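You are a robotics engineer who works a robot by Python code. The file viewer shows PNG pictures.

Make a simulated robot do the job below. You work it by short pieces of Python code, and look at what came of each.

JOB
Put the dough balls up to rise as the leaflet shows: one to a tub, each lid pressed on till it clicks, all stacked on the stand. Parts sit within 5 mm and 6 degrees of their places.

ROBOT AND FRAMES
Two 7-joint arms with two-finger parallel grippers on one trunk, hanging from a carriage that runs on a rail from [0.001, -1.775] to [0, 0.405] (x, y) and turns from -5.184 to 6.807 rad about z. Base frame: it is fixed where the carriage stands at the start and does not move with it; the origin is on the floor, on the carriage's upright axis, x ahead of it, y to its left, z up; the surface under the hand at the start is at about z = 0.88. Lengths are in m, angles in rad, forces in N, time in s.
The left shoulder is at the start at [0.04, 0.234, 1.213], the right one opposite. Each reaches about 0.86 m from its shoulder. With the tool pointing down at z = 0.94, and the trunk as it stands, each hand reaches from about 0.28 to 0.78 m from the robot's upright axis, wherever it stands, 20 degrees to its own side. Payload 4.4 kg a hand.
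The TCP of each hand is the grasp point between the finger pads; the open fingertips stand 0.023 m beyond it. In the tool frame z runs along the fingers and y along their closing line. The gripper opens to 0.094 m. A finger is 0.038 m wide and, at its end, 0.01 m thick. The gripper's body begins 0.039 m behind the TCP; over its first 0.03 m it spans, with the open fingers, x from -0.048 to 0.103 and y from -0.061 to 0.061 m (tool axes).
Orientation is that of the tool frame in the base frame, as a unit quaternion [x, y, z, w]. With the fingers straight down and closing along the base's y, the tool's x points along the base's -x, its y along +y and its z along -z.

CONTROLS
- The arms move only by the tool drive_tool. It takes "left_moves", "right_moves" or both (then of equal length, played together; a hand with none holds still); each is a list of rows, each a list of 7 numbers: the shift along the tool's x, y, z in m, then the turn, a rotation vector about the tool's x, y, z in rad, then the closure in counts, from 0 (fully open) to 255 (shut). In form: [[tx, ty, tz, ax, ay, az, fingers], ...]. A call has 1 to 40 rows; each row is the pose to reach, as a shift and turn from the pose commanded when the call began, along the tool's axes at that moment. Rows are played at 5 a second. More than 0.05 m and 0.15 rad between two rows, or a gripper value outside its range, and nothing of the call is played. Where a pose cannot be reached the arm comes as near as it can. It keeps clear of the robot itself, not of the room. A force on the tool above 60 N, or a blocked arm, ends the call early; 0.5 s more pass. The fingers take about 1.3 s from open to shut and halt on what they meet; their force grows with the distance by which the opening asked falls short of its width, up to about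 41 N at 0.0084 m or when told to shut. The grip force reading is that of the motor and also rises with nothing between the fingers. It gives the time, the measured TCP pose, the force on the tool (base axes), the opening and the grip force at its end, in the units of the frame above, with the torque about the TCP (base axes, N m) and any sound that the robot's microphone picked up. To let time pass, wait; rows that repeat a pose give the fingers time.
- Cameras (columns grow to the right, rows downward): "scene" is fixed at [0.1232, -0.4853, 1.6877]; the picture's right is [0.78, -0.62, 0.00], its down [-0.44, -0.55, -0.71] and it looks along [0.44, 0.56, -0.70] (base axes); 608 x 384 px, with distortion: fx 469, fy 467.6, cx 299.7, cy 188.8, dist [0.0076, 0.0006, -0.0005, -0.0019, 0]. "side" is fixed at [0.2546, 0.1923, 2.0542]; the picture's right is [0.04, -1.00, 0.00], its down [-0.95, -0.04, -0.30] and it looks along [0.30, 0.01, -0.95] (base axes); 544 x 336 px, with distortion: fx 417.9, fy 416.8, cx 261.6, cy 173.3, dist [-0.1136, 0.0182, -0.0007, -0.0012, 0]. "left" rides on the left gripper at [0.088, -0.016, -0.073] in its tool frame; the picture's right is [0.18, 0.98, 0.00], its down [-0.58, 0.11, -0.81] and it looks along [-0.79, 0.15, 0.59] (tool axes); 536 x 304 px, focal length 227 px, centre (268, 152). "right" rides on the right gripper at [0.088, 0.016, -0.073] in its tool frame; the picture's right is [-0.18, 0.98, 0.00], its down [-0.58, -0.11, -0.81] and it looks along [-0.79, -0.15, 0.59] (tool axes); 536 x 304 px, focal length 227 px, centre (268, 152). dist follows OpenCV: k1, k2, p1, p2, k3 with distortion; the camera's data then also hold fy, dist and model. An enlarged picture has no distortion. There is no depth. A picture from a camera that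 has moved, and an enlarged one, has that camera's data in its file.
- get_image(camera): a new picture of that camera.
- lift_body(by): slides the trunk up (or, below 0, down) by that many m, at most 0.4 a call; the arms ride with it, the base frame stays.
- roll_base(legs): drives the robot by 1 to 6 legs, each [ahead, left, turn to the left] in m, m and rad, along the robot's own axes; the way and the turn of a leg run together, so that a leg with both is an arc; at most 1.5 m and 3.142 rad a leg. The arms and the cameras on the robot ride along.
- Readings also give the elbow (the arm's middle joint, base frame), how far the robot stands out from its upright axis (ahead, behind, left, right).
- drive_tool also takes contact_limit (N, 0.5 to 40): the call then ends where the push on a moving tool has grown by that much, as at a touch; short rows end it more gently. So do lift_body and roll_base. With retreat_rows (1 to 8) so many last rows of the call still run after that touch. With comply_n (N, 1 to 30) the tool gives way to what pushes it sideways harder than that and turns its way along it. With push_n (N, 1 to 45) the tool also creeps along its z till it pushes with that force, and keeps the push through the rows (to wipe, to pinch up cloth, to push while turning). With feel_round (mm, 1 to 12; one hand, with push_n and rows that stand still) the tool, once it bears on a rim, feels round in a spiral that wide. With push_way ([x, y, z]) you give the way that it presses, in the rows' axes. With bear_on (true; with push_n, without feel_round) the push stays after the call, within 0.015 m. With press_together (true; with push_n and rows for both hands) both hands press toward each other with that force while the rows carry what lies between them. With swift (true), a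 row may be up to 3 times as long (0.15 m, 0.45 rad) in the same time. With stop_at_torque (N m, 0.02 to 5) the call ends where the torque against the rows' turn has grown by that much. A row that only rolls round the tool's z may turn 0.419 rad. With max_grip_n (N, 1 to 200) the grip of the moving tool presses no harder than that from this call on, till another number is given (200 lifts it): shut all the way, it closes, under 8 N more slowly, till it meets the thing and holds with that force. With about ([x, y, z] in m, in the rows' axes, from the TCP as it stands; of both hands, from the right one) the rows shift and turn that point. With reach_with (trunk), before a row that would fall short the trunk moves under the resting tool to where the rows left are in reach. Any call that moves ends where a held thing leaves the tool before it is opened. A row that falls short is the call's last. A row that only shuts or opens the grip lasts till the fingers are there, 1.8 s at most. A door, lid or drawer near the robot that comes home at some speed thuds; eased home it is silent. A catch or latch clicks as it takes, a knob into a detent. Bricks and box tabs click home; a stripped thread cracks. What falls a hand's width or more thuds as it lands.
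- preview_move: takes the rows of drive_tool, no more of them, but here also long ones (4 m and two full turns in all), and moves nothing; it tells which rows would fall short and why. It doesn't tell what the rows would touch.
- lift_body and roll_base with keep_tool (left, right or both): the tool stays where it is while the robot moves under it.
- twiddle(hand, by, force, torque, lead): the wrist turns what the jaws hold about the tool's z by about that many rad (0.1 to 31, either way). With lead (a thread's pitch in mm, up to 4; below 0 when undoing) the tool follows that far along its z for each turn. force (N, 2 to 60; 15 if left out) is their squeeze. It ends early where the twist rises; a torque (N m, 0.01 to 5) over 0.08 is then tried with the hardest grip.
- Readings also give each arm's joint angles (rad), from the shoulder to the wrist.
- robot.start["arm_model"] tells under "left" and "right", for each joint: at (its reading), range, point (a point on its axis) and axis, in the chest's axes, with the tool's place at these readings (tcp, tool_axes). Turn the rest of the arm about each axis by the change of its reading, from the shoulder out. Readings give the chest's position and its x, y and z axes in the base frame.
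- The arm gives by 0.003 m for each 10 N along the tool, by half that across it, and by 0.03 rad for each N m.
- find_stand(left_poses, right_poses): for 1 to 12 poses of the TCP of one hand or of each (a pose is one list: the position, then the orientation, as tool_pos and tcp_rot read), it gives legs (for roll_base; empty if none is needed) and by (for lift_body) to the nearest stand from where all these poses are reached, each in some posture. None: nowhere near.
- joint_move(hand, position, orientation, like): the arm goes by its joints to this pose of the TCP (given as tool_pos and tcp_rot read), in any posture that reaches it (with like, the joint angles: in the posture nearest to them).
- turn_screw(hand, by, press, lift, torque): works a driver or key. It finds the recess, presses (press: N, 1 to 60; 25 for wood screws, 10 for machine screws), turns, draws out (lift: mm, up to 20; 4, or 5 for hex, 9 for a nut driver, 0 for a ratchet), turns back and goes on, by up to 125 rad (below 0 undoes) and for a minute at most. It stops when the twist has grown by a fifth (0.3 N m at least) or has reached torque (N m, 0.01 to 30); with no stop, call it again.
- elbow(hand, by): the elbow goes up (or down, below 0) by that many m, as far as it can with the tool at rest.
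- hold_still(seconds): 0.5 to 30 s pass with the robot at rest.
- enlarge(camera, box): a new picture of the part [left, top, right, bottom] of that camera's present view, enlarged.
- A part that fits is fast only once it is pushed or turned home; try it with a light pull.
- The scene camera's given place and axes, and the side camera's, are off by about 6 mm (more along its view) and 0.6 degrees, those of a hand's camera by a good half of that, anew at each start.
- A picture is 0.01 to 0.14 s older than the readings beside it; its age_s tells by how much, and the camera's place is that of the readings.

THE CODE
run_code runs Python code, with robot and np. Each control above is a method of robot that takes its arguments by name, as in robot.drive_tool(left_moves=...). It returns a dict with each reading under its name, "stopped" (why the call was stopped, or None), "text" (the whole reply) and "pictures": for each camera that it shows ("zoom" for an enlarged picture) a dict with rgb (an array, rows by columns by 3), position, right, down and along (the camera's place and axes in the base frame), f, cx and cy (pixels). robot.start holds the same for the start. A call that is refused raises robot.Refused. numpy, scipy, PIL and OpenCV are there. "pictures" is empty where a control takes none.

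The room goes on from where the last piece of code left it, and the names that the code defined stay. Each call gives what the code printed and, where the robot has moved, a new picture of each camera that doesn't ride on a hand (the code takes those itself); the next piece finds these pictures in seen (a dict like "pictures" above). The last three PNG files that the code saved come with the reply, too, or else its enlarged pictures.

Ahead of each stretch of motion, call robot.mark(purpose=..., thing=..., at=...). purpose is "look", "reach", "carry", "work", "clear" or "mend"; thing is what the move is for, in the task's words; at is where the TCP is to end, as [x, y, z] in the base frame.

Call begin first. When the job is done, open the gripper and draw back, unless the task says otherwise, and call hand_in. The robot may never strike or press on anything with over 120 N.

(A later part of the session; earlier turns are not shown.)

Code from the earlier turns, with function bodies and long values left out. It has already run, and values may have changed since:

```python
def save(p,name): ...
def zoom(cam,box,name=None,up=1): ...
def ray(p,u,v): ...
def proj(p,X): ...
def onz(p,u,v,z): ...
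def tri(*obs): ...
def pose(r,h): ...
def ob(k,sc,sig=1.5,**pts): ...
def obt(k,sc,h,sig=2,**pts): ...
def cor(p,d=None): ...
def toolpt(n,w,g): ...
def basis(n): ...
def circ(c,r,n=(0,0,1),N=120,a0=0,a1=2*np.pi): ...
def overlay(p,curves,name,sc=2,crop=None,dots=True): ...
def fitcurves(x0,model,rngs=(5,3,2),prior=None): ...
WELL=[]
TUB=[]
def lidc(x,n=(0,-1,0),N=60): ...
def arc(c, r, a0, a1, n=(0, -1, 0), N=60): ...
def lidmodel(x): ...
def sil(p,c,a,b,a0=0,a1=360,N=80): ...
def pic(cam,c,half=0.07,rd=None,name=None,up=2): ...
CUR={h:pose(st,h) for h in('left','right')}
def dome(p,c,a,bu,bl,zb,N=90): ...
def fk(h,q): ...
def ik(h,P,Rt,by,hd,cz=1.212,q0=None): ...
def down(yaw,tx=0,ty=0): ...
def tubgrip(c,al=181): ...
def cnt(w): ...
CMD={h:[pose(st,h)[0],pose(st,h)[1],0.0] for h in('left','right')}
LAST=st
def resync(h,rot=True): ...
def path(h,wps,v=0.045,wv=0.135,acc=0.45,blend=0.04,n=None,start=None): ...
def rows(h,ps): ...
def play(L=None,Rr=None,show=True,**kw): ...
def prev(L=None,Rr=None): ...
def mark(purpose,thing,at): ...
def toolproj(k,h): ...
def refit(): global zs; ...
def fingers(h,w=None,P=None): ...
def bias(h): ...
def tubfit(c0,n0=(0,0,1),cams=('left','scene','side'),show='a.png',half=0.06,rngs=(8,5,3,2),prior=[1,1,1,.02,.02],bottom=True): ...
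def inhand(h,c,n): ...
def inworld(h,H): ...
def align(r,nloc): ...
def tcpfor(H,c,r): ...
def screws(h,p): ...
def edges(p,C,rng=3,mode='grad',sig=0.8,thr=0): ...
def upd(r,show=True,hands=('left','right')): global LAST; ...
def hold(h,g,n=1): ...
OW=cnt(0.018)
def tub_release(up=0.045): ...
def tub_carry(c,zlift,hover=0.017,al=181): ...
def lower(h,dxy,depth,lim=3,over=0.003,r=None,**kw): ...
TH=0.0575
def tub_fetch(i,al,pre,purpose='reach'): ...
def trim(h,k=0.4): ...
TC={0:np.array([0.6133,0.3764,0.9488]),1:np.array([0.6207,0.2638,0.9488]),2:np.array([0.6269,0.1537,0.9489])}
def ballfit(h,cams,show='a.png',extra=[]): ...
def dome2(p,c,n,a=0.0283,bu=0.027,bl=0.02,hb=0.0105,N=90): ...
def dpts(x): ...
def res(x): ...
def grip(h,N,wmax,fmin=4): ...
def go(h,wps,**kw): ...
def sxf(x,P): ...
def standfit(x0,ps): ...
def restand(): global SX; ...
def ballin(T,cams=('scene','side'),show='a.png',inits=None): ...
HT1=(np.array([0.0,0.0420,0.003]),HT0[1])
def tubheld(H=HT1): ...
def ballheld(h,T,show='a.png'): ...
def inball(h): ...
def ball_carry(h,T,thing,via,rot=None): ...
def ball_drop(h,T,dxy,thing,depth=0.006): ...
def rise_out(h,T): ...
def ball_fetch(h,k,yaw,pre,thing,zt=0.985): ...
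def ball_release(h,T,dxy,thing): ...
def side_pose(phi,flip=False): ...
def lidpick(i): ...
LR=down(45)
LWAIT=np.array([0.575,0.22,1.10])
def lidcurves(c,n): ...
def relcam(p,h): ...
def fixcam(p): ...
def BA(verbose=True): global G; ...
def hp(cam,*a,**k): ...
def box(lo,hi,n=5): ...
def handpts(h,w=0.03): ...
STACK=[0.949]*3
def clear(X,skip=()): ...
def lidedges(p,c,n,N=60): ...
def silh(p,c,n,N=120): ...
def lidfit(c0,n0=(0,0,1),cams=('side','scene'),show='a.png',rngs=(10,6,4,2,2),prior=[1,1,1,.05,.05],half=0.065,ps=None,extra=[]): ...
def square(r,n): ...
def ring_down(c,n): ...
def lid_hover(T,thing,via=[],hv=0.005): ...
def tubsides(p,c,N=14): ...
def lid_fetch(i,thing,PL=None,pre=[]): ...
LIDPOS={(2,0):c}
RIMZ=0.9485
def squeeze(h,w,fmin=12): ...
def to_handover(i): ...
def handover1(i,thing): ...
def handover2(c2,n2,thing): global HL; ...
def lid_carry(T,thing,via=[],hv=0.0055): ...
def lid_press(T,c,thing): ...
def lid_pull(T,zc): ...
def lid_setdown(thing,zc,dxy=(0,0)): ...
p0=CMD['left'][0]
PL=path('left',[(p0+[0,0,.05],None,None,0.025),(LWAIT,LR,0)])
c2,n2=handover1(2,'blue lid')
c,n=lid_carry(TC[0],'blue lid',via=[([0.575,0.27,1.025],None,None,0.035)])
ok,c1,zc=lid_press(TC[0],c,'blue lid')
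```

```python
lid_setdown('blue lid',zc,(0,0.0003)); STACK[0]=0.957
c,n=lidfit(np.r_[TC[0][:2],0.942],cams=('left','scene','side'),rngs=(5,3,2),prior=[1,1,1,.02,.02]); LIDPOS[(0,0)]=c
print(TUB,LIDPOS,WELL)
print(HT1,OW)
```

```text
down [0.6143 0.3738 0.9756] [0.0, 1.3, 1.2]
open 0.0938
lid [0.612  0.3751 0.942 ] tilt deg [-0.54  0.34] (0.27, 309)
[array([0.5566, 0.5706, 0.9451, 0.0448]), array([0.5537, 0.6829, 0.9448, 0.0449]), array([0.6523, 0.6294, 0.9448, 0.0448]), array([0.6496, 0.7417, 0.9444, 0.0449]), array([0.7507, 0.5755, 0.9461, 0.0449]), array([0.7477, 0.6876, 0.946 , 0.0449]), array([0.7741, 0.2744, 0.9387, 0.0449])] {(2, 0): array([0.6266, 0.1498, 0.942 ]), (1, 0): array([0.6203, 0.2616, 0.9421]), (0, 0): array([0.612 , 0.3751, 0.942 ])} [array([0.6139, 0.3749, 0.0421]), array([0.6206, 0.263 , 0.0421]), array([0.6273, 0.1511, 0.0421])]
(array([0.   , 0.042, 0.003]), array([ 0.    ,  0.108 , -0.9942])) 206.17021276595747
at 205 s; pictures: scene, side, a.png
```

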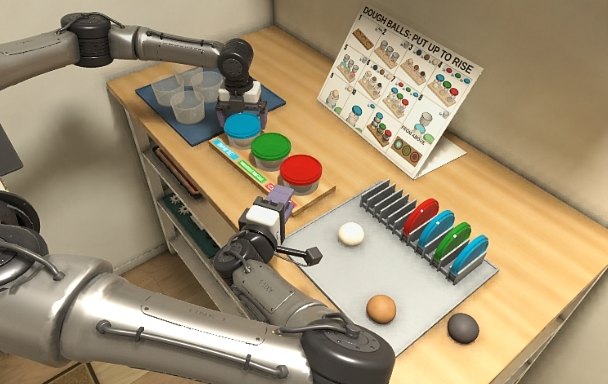

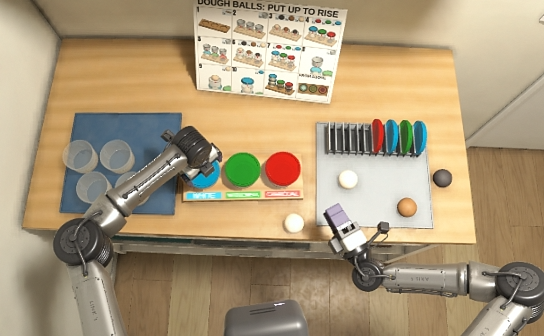

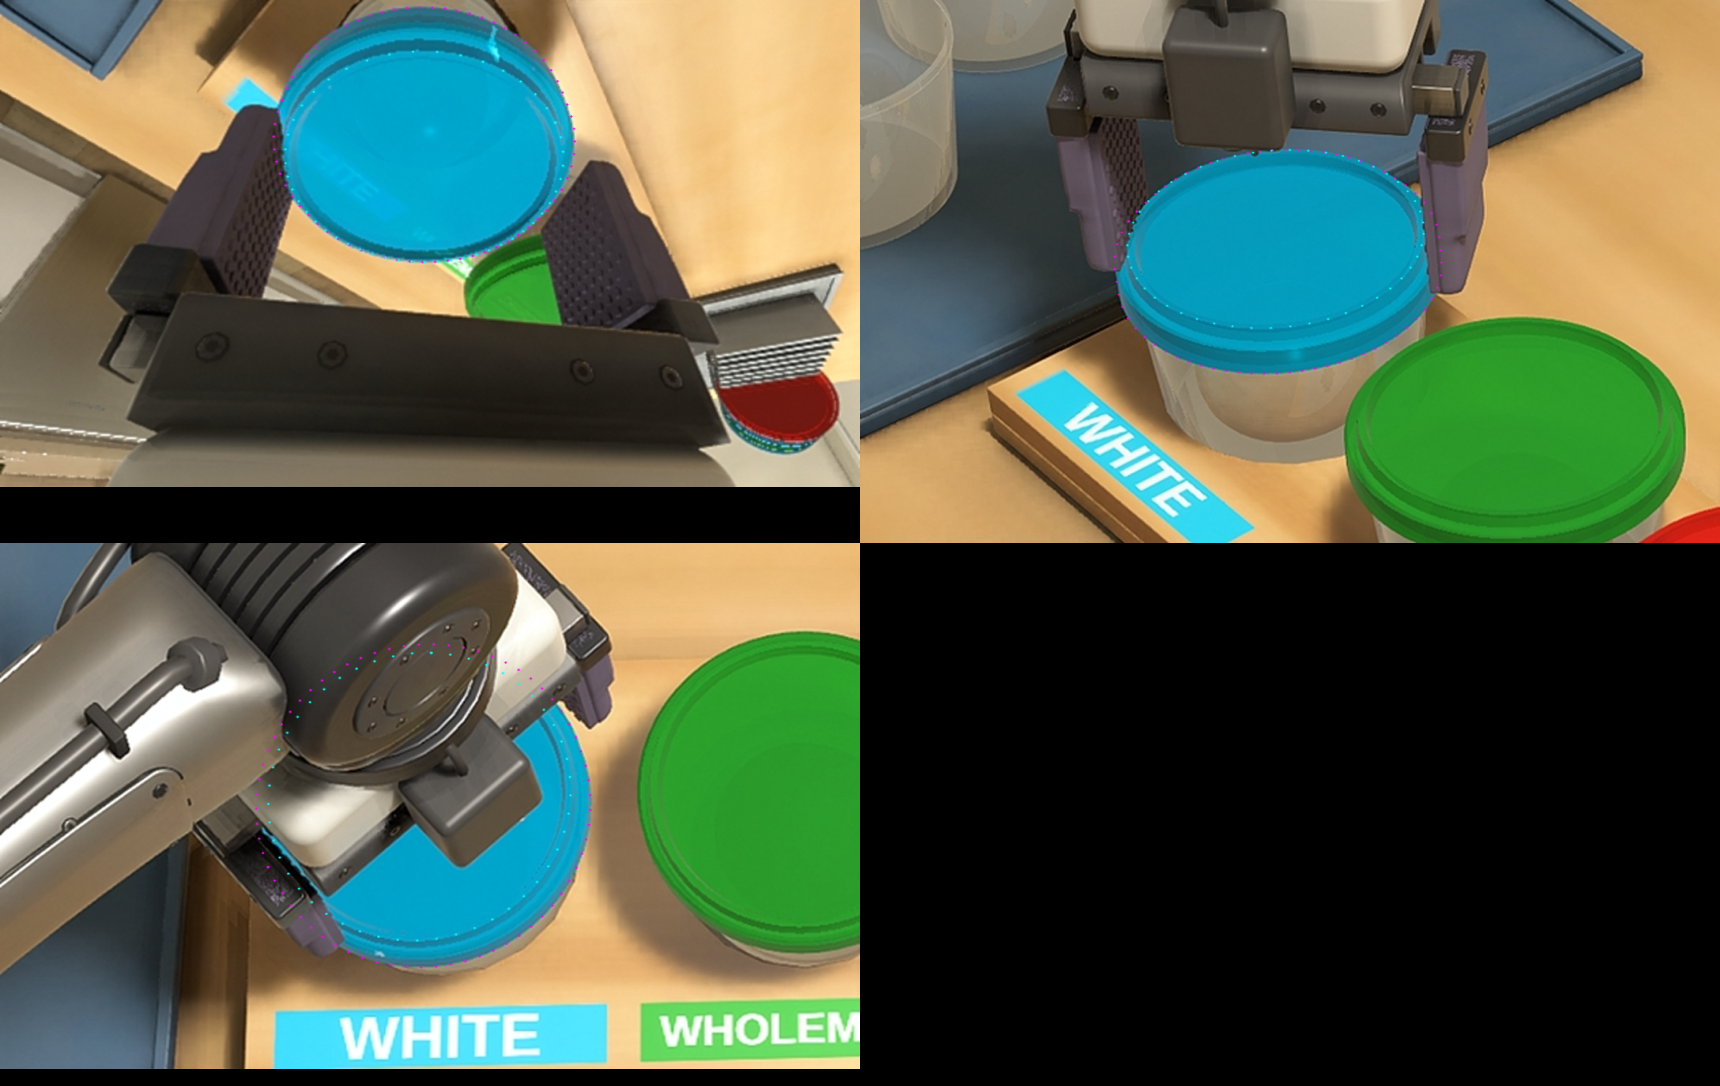

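```python
for i in range(4):
    c_,n_=tubfit(TUB[i][:3],cams=('scene','side'),rngs=(4,3,2),prior=[.003,.003,.0005,.003,.003],bottom=False,show='t%d.png'%i if i in(0,2) else None); print(i,((c_-TUB[i][:3])*1000).round(1))
```

```text
tub rim [0.5568 0.5714 0.9447] tilt deg [0.02 0.09] foot [0.5568 0.5713 0.8872] (0.23, 169)
0 [ 0.2  0.8 -0.4]
tub rim [0.5539 0.6833 0.9447] tilt deg [0.01 0.04] foot [0.5539 0.6833 0.8872] (0.24, 224)
1 [ 0.1  0.5 -0.1]
tub rim [0.6525 0.63   0.9446] tilt deg [0.02 0.07] foot [0.6525 0.63   0.8871] (0.02, 243)
2 [ 0.2  0.6 -0.1]
tub rim [0.6498 0.7421 0.9444] tilt deg [ 0.07 -0.03] foot [0.6497 0.7421 0.8869] (0.23, 181)
3 [0.2 0.4 0. ]
at 205 s; pictures: t0.png, t2.png
```

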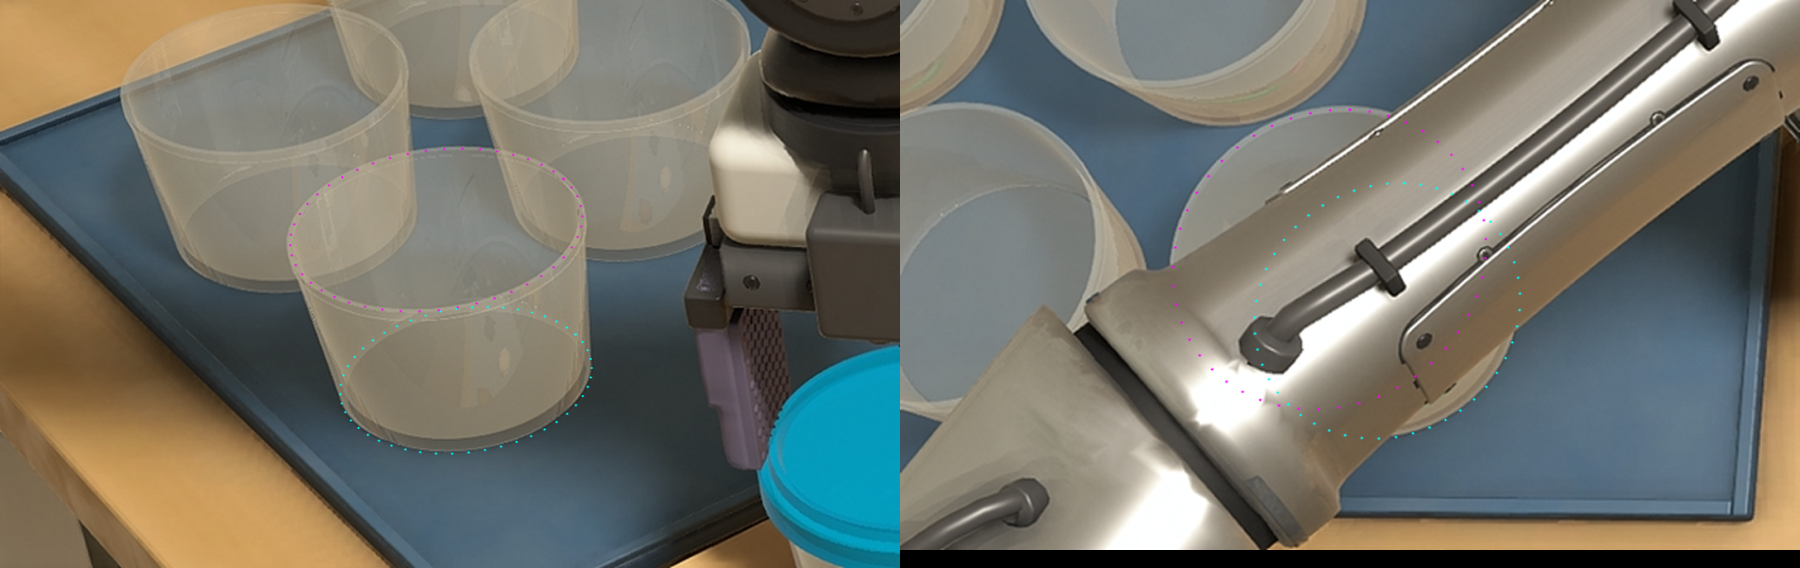

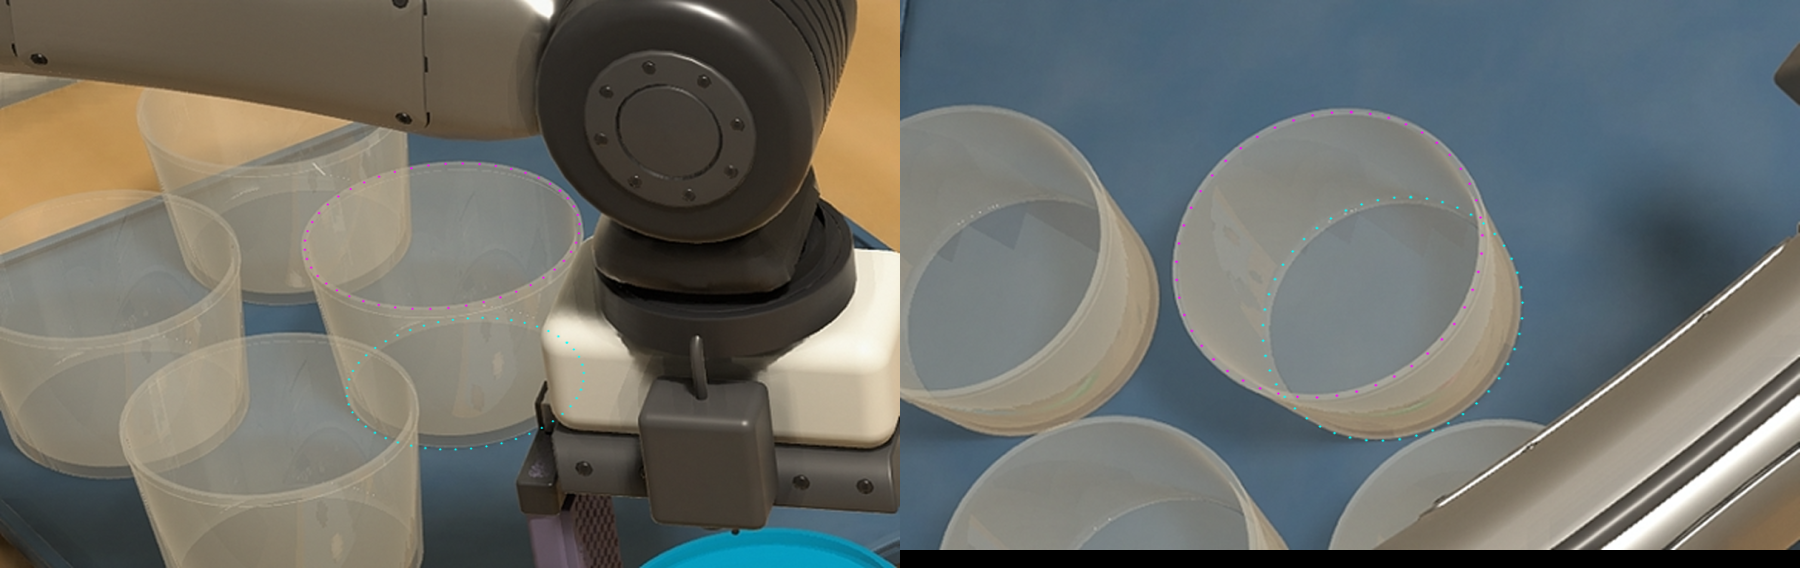

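```python
for i in range(4): TUB[i][1]+=0.0005
p0=CMD['left'][0]
pre=[(p0+[-0.0015,0.0015,0.012],None,0,0.012),(p0+[-0.003,0.003,0.045],None,0,0.03)]
pg,rg=tubgrip(TUB[0],181); back=-rg.apply([0,0,1]); pg=pg-back*0.0055+0.001*rg.apply([0,1,0])
P=path('left',pre+[(pg+back*0.065,rg,OW),(pg+back*0.03,rg,OW,0.03),(pg,rg,OW,0.015)],blend=0.02)
for p,r,g in P: print(p.round(4),round(g),clear(p+r.apply(handpts('left',0.094*(1-g/255)))))
print(prev(P,None)['text'])
```

```text
[0.6134 0.375  0.9769] 0 stack0 -4
[0.6126 0.3758 0.9841] 0 stack0 3
[0.6111 0.3775 1.008 ] 0 stack0 27
[0.5993 0.3991 1.018 ] 23 stack0 38
[0.583  0.4297 1.016 ] 56 stack0 36
[0.5668 0.4602 1.0139] 88 stack0 36
[0.5505 0.4908 1.0118] 121 stack0 55
[0.5342 0.5213 1.0097] 154 stack0 89
[0.5179 0.5518 1.0076] 186 table 93
[0.5098 0.5702 0.9919] 206 table 78
[0.5124 0.5703 0.9676] 206 table 53
[0.5139 0.5703 0.9538] 206 table 39
[0.5148 0.5703 0.9448] 206 table 30
[0.5152 0.5703 0.9418] 206 table 27
14 rows: every row is in reach
every row is in reach
at 205 s; pictures: scene, side
```

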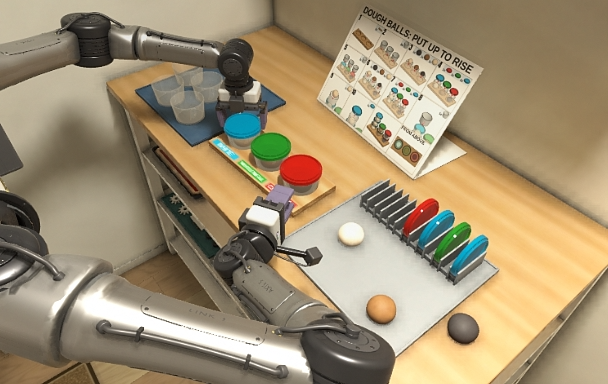

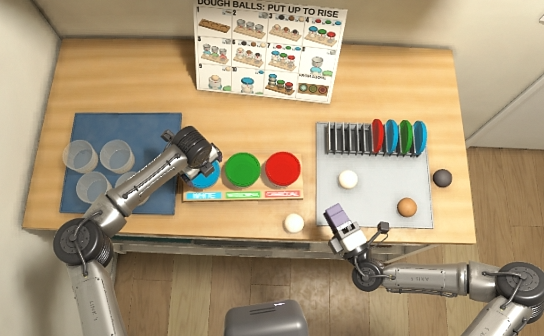

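```python
mark('reach','tub',pg); r=play(P,max_grip_n=200); grip('left',15,0.01)
c,n=tubfit(*inworld('left',HT1),cams=('left','scene'),rngs=(6,4,2,2)); print(inhand('left',c,n))
c,n=lidfit(LIDPOS[(0,0)],cams=('scene','side'),rngs=(5,3,2),prior=[1,1,1,.02,.02],show='b.png'); LIDPOS[(0,0)]=c
for i in(1,2): lidfit(LIDPOS[(i,0)],cams=('scene','side'),rngs=(5,3,2),prior=[1,1,1,.02,.02],show=None)
```

```text
t 207.7 stopped: -
  left [0.5157 0.5688 0.9422] err [ 0.5 -1.5  0.4] [-5.  2. -1.] w 0.0185 grip 0.0 F [0.0, -0.1, 0.2] T [-0.01, -0.02, 0.01] elb [0.22 0.72 1.18]
grip 210.1 0.0076 24.1 0 [-0.3, -0.6, -0.1]
tub rim [0.5559 0.5697 0.946 ] tilt deg [-0.09 -0.09] foot [0.556  0.5698 0.8885] (0.51, 280)
(array([-0.0005,  0.0419, -0.    ]), array([-0.0056,  0.1053, -0.9944]))
lid [0.6125 0.3748 0.9418] tilt deg [0.03 0.23] (0.25, 242)
lid [0.6204 0.2617 0.942 ] tilt deg [0.06 0.2 ] (0.01, 244)
lid [0.6265 0.1498 0.9421] tilt deg [0.05 0.19] (0.23, 241)
at 210 s; pictures: scene, side, a.png, b.png
```

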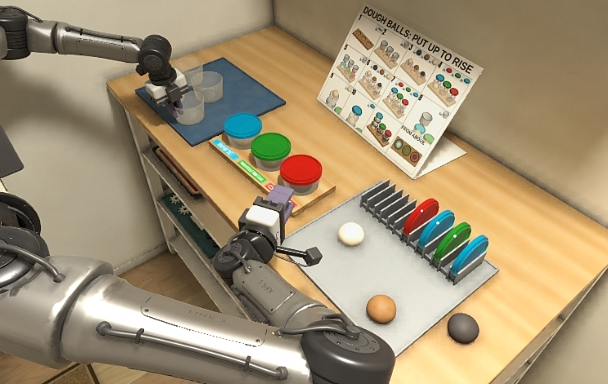

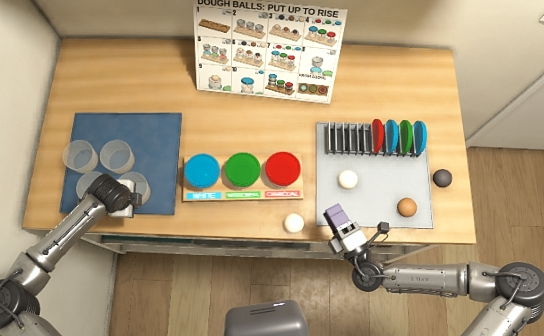

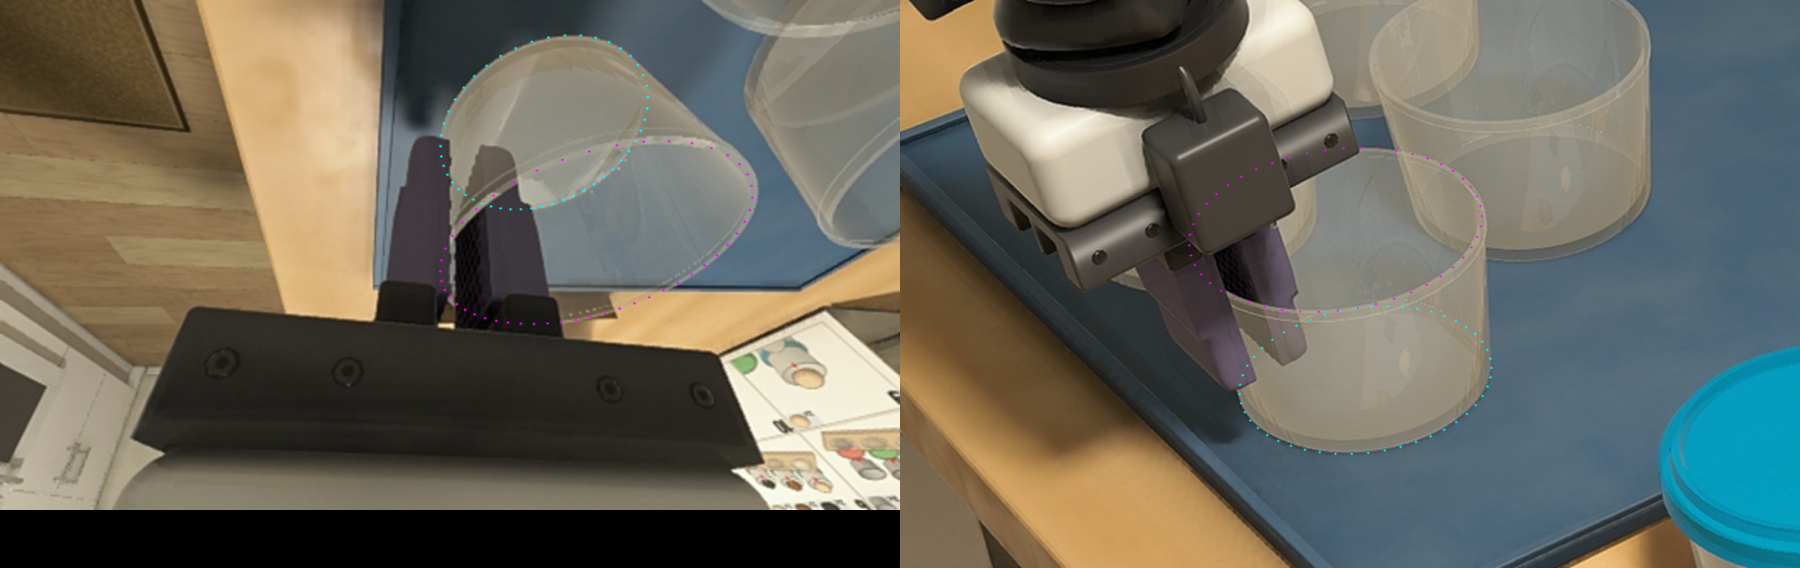

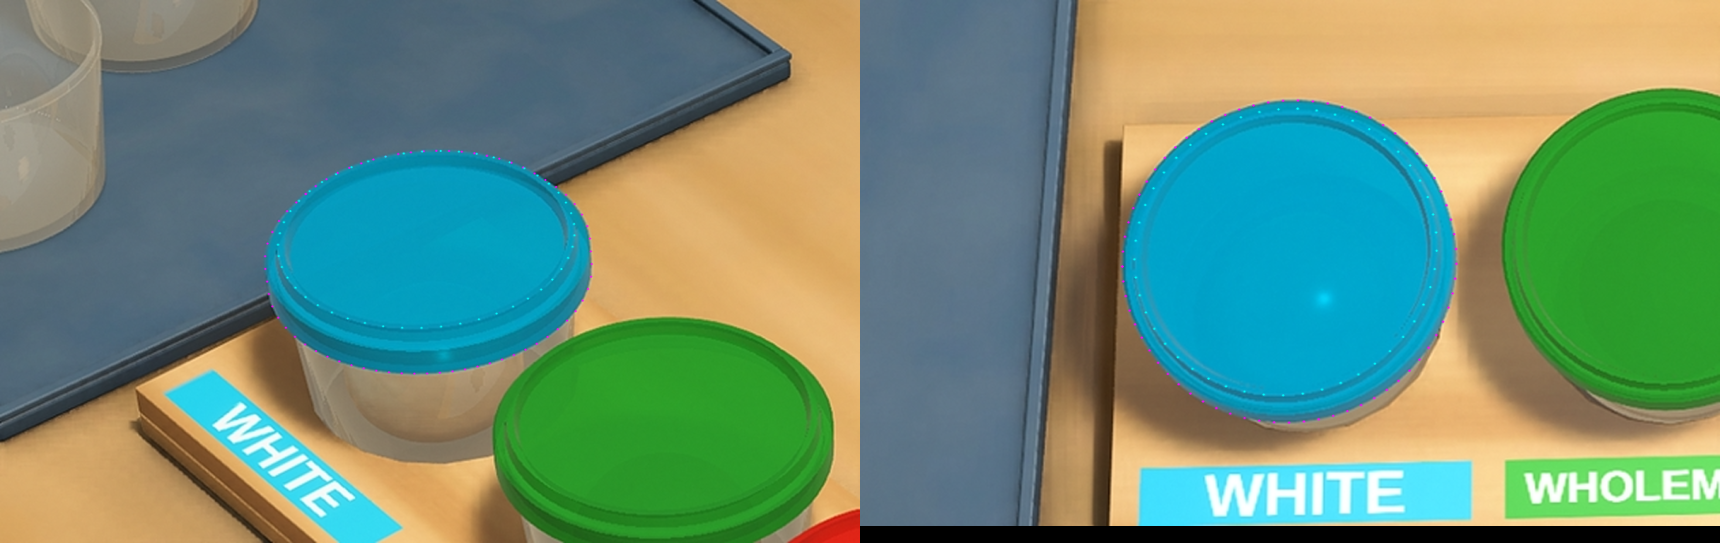

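```python
HT2=(np.array([0,0.042,0.002]),HT1[1])
def TUBPTS(H=HT2):
    return np.vstack([circ(H[0],0.046,H[1],N=24),circ(H[0]-H[1]*TH,0.040,H[1],N=24),circ(H[0]-H[1]*TH/2,0.043,H[1],N=24)])
def tub_carry2(c,via,hover=0.010,al=181,zt=None,run=True):
    pp,rp=tcpfor(HT2,c,down(al-90,-6.2)); zt=pp[2]+0.027 if zt is None else zt
    P=path('left',via+[(np.r_[pp[:2],zt],rp,None),(pp+[0,0,hover],rp,None,0.015)],blend=0.022)
    print([clear(p+r.apply(TUBPTS())) for p,r,g in P]); t=prev(P,None)['text']; assert 'every row' in t
    if run: mark('carry','tub',pp); return play(P)
T2={2:np.array([0.6267,0.1503,1.0082]),1:np.array([0.6204,0.2621,1.0082]),0:np.array([0.6130,0.3748,1.0082])}
p0=CMD['left'][0]
r=tub_carry2(T2[2],[(p0+[0,0,0.035],None,None,0.025),([0.55,0.49,1.033],None,None)])
if not r['stopped']: c,n,c2,n2=tubheld(HT2)
```

```text
['table 3', 'table 19', 'table 44', 'stack0 63', 'stack0 31', 'stack0 21', 'stack0 21', 'stack0 21', 'stack0 21', 'stack1 21', 'stack1 21', 'stack1 21', 'stack2 16', 'stack2 7', 'stack2 4']
15 rows: every row is in reach
t 213.5 stopped: -
  left [0.5853 0.1487 1.0148] err [ 0.6 -0.9 -0.9] [-5.  2. -1.] w 0.0076 grip 24.3 F [0.8, 0.0, 0.0] T [0.01, 0.01, 0.0] elb [0.4  0.43 1.19]
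tub rim [0.6264 0.1491 1.0194] tilt deg [0.08 0.36] foot [0.6263 0.1487 0.9619] (0.24, 133)
  in hand (array([-0.0001,  0.0417, -0.0006]), array([ 0.0008,  0.1071, -0.9942]))
tub rim [0.6269 0.1503 1.0188] tilt deg [-0.12 -0.94] foot [0.6271 0.1512 0.9613] (0.3, 178)
at 214 s; pictures: scene, side, a.png
```

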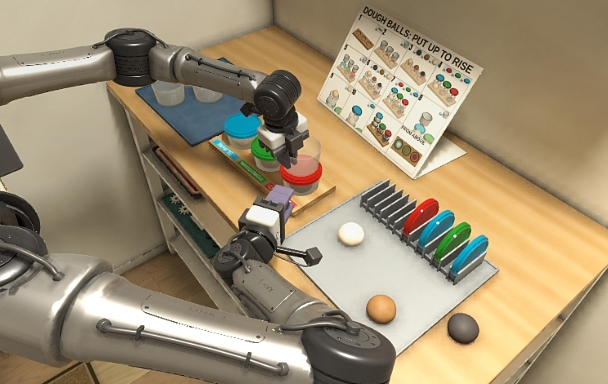

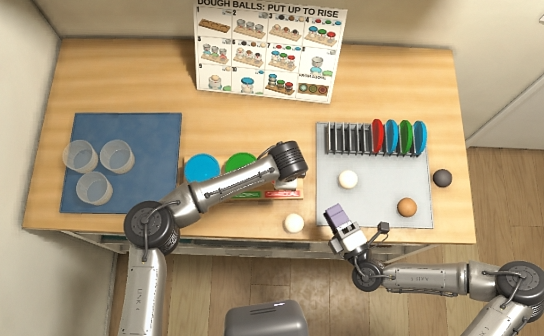

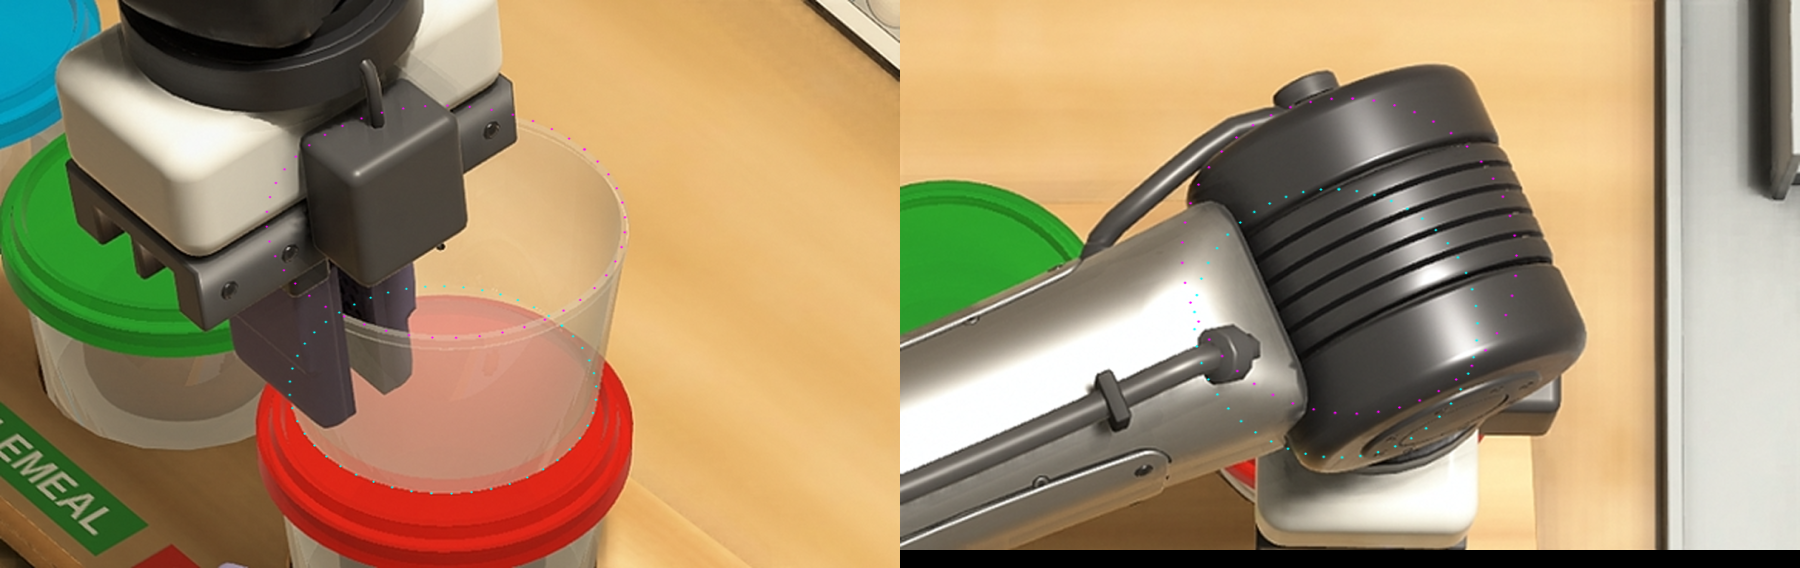

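```python
def footvslid(c,n,L,show='a.png'):
    P=hp('left'); l,_=lidfit(L,cams=None,ps=[P],rngs=(5,3,2),prior=[1,1,.0005,.002,.002],show=None); f=c-n*TH
    overlay(P,[circ(f,.04,n,50),silh(P,l,np.array([0,0,1.]),70),circ(l+[0,0,.0136],0.042,N=50)],show,3); print('foot-lid mm',((f-l)*1000).round(1)); return f,l
f,l=footvslid(c,n,LIDPOS[(2,0)])
```

```text
lid [0.627  0.1498 0.9417] tilt deg [0.01 0.01] (0.22, 75)
foot-lid mm [-0.7 -1.1 20.1]
at 214 s; pictures: a.png
```

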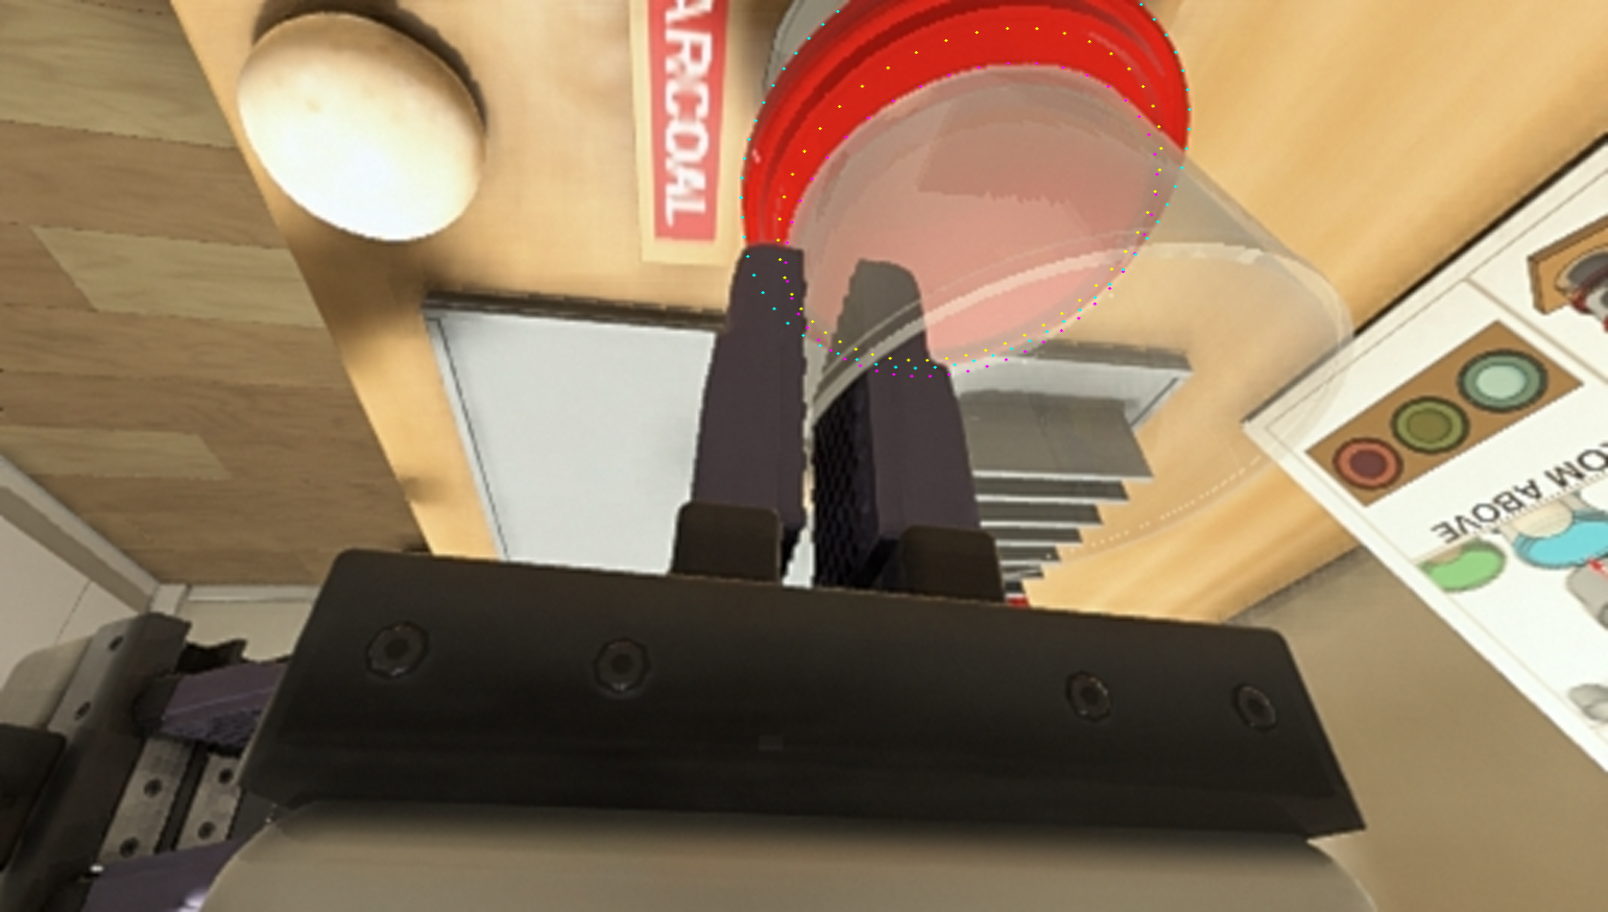

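```python
mark('carry','tub',CMD['left'][0]-[0,0,0.011]); r=lower('left',(0.0003,0.0005),0.0112,lim=3.5,over=0.002)
c,n,c2,n2=tubheld(HT2)
```

```text
t 215.3 stopped: stopped in row 5 (left hand): the force on the tool changed by as much as was asked; the commanded pose now li
  left [0.5852 0.1494 1.005 ] err [ 0.2 -0.7  2. ] [-4.  1. -1.] w 0.0076 grip 23.6 F [-0.6, 0.2, -0.3] T [0.06, -0.03, -0.01] elb [0.4  0.43 1.18]
tub rim [0.6269 0.1494 1.0098] tilt deg [0.08 0.36] foot [0.6268 0.149  0.9523] (0.23, 130)
  in hand (array([-0.0001,  0.0418, -0.0005]), array([ 0.0019,  0.1088, -0.9941]))
tub rim [0.6268 0.15   1.0109] tilt deg [-0.42 -1.01] foot [0.6272 0.151  0.9534] (0.27, 169)
at 215 s; pictures: scene, side, a.png
```

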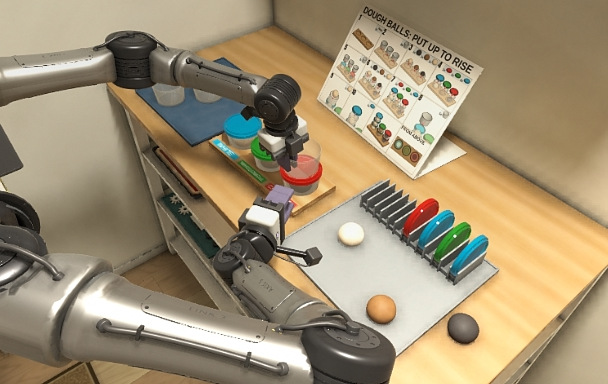

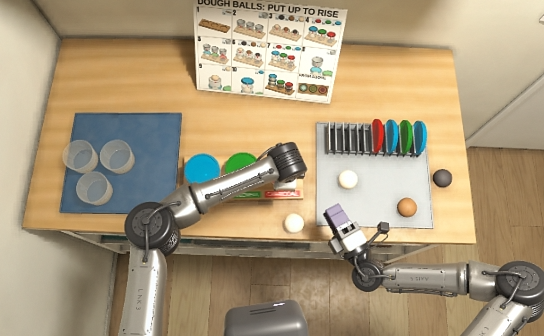

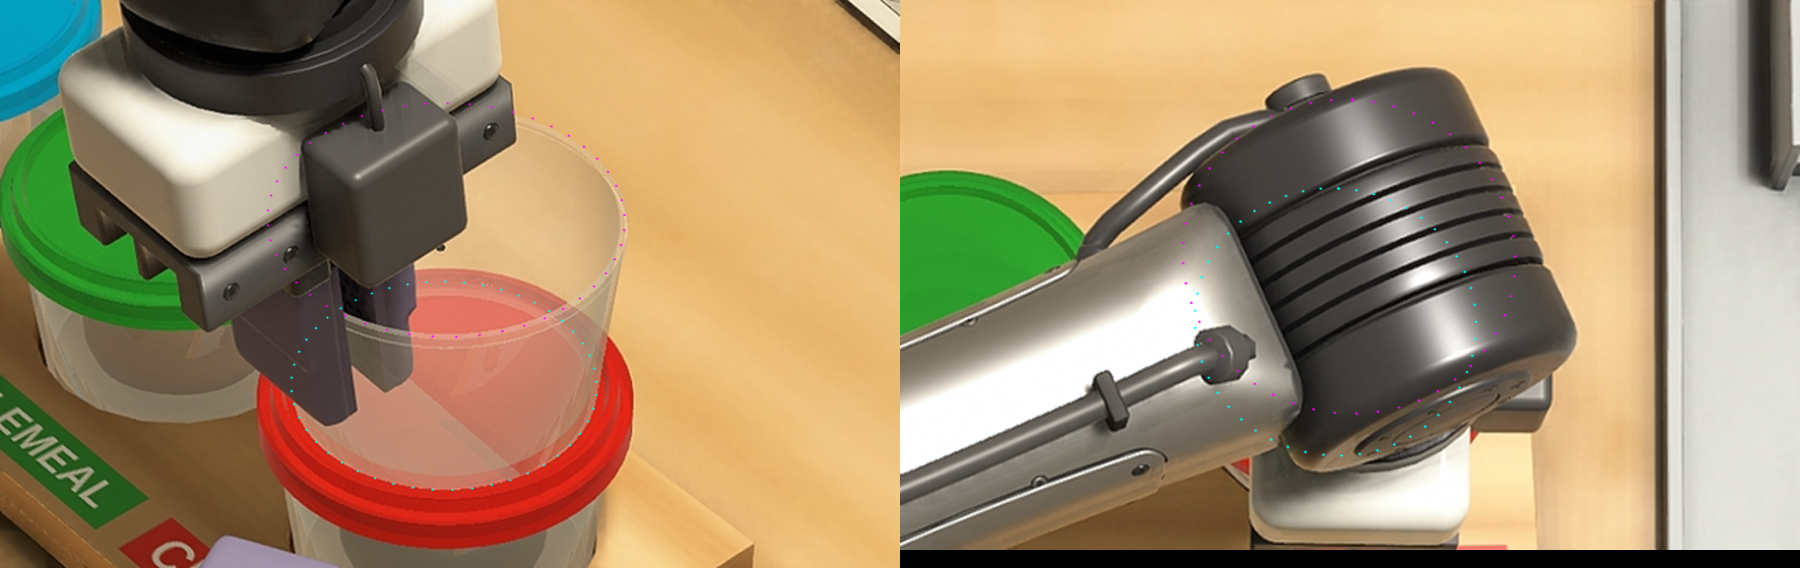

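```python
def tub_go(i,al,pre,purpose='reach'):
    pg,rg=tubgrip(TUB[i],al); back=-rg.apply([0,0,1]); pg=pg-back*0.0055+0.001*rg.apply([0,1,0])
    P=path('left',pre+[(pg+back*0.065,rg,OW),(pg+back*0.03,rg,OW,0.03),(pg,rg,OW,0.015)],blend=0.02)
    print([clear(p+r.apply(handpts('left',0.094*(1-g/255)))) for p,r,g in P]); t=prev(P,None)['text']; assert 'every row' in t
    mark(purpose,'tub',pg); P.append((pg,rg,255)); return play(P,max_grip_n=15)
p1=tub_release(0.05); print(CUR['left'][2])
c,n=tubfit(T2[2],cams=('left','scene'),rngs=(5,3,2,2),prior=[1,1,1,.01,.01])
```

```text
0.0186
tub rim [0.6263 0.1495 1.0101] tilt deg [-0.32 -0.04] foot [0.6266 0.1496 0.9526] (0.29, 258)
at 216 s; pictures: scene, side, a.png
```

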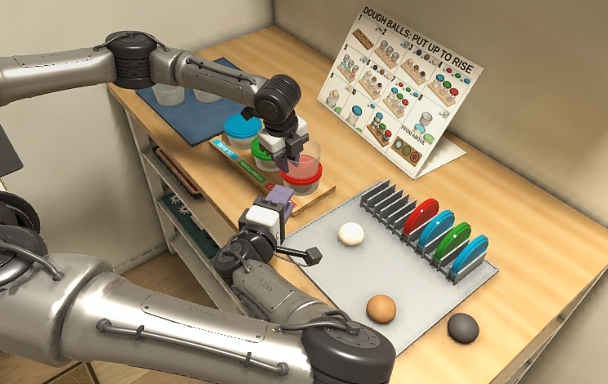

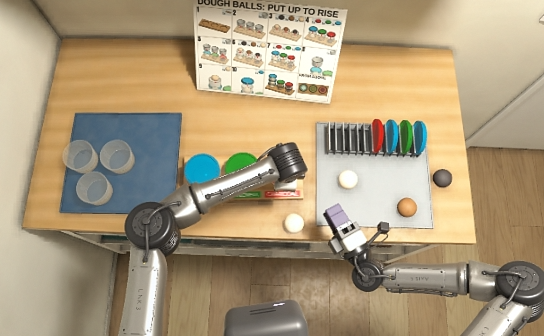

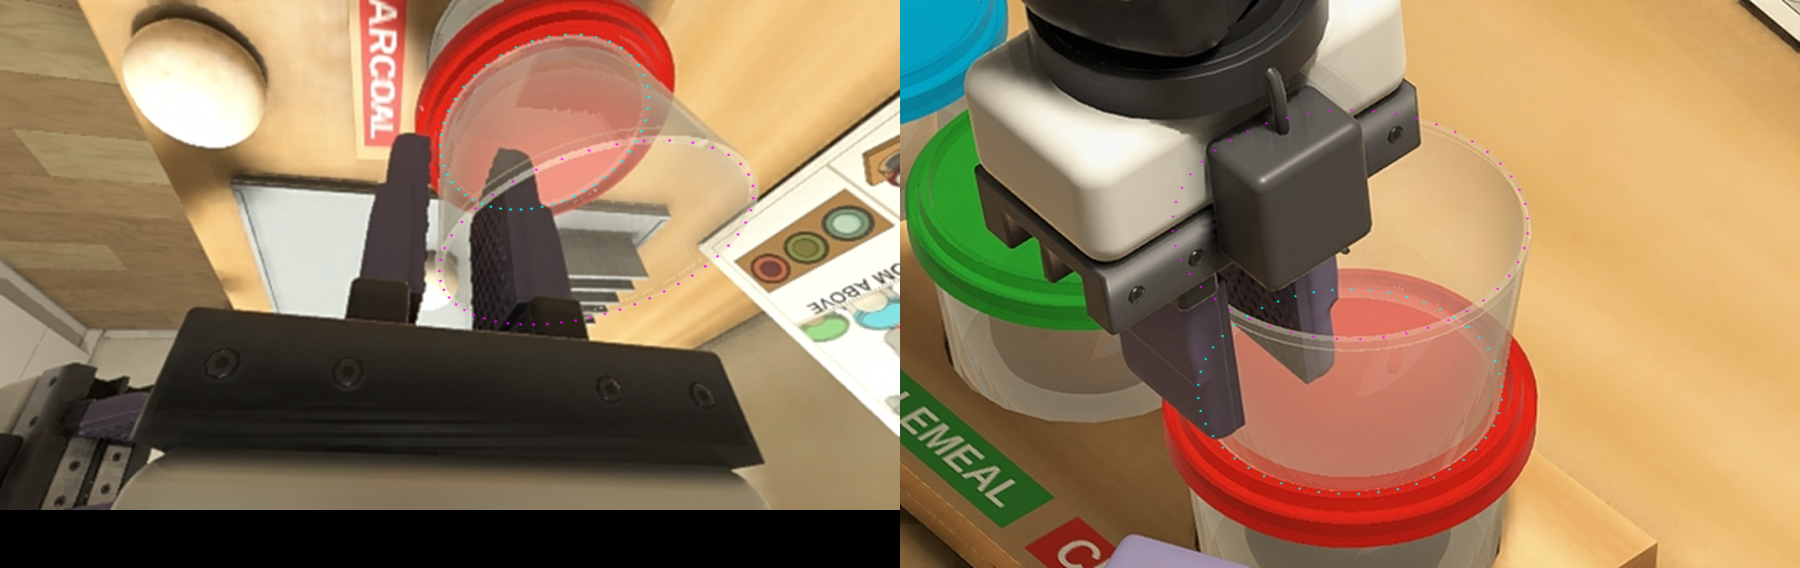

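```python
STACK[2]=1.011
p0,r0,_=CMD['left']; p1=p0-r0.apply([0,0,0.058])
r=tub_go(1,181,[(p1,None,OW,0.025)])
c,n=tubfit(*inworld('left',HT2),cams=('left','scene'),rngs=(6,4,2,2)); print(inhand('left',c,n))
c,n=tubfit(T2[2]+[0,0,.001],cams=('scene','side'),rngs=(5,3,2,2),prior=[1,1,1,.01,.01],bottom=False,show='b.png')
```

```text
['stack2 -22', 'stack2 -9', 'stack2 14', 'stack2 25', 'stack2 26', 'stack2 57', 'stack1 67', 'stack0 62', 'stack0 58', 'stack0 57', 'stack0 73', 'stack0 105', 'table 104', 'table 99', 'table 95', 'table 79', 'table 54', 'table 40', 'table 30', 'table 27']
20 rows: every row is in reach
t 221.2 stopped: -
  left [0.5121 0.6825 0.9417] err [-0.2 -0.1  0.3] [-4.  1. -1.] w 0.0074 grip 24.9 F [0.3, -0.7, 0.9] T [0.01, -0.01, -0.01] elb [0.19 0.74 1.19]
tub rim [0.5537 0.6828 0.9453] tilt deg [0.02 0.18] foot [0.5537 0.6826 0.8878] (0.25, 254)
(array([-0.    ,  0.0421,  0.0003]), array([-0.0009,  0.1085, -0.9941]))
tub rim [0.6263 0.1495 1.0098] tilt deg [-0.05  0.09] foot [0.6263 0.1494 0.9523] (0.25, 244)
at 221 s; pictures: scene, side, a.png, b.png
```

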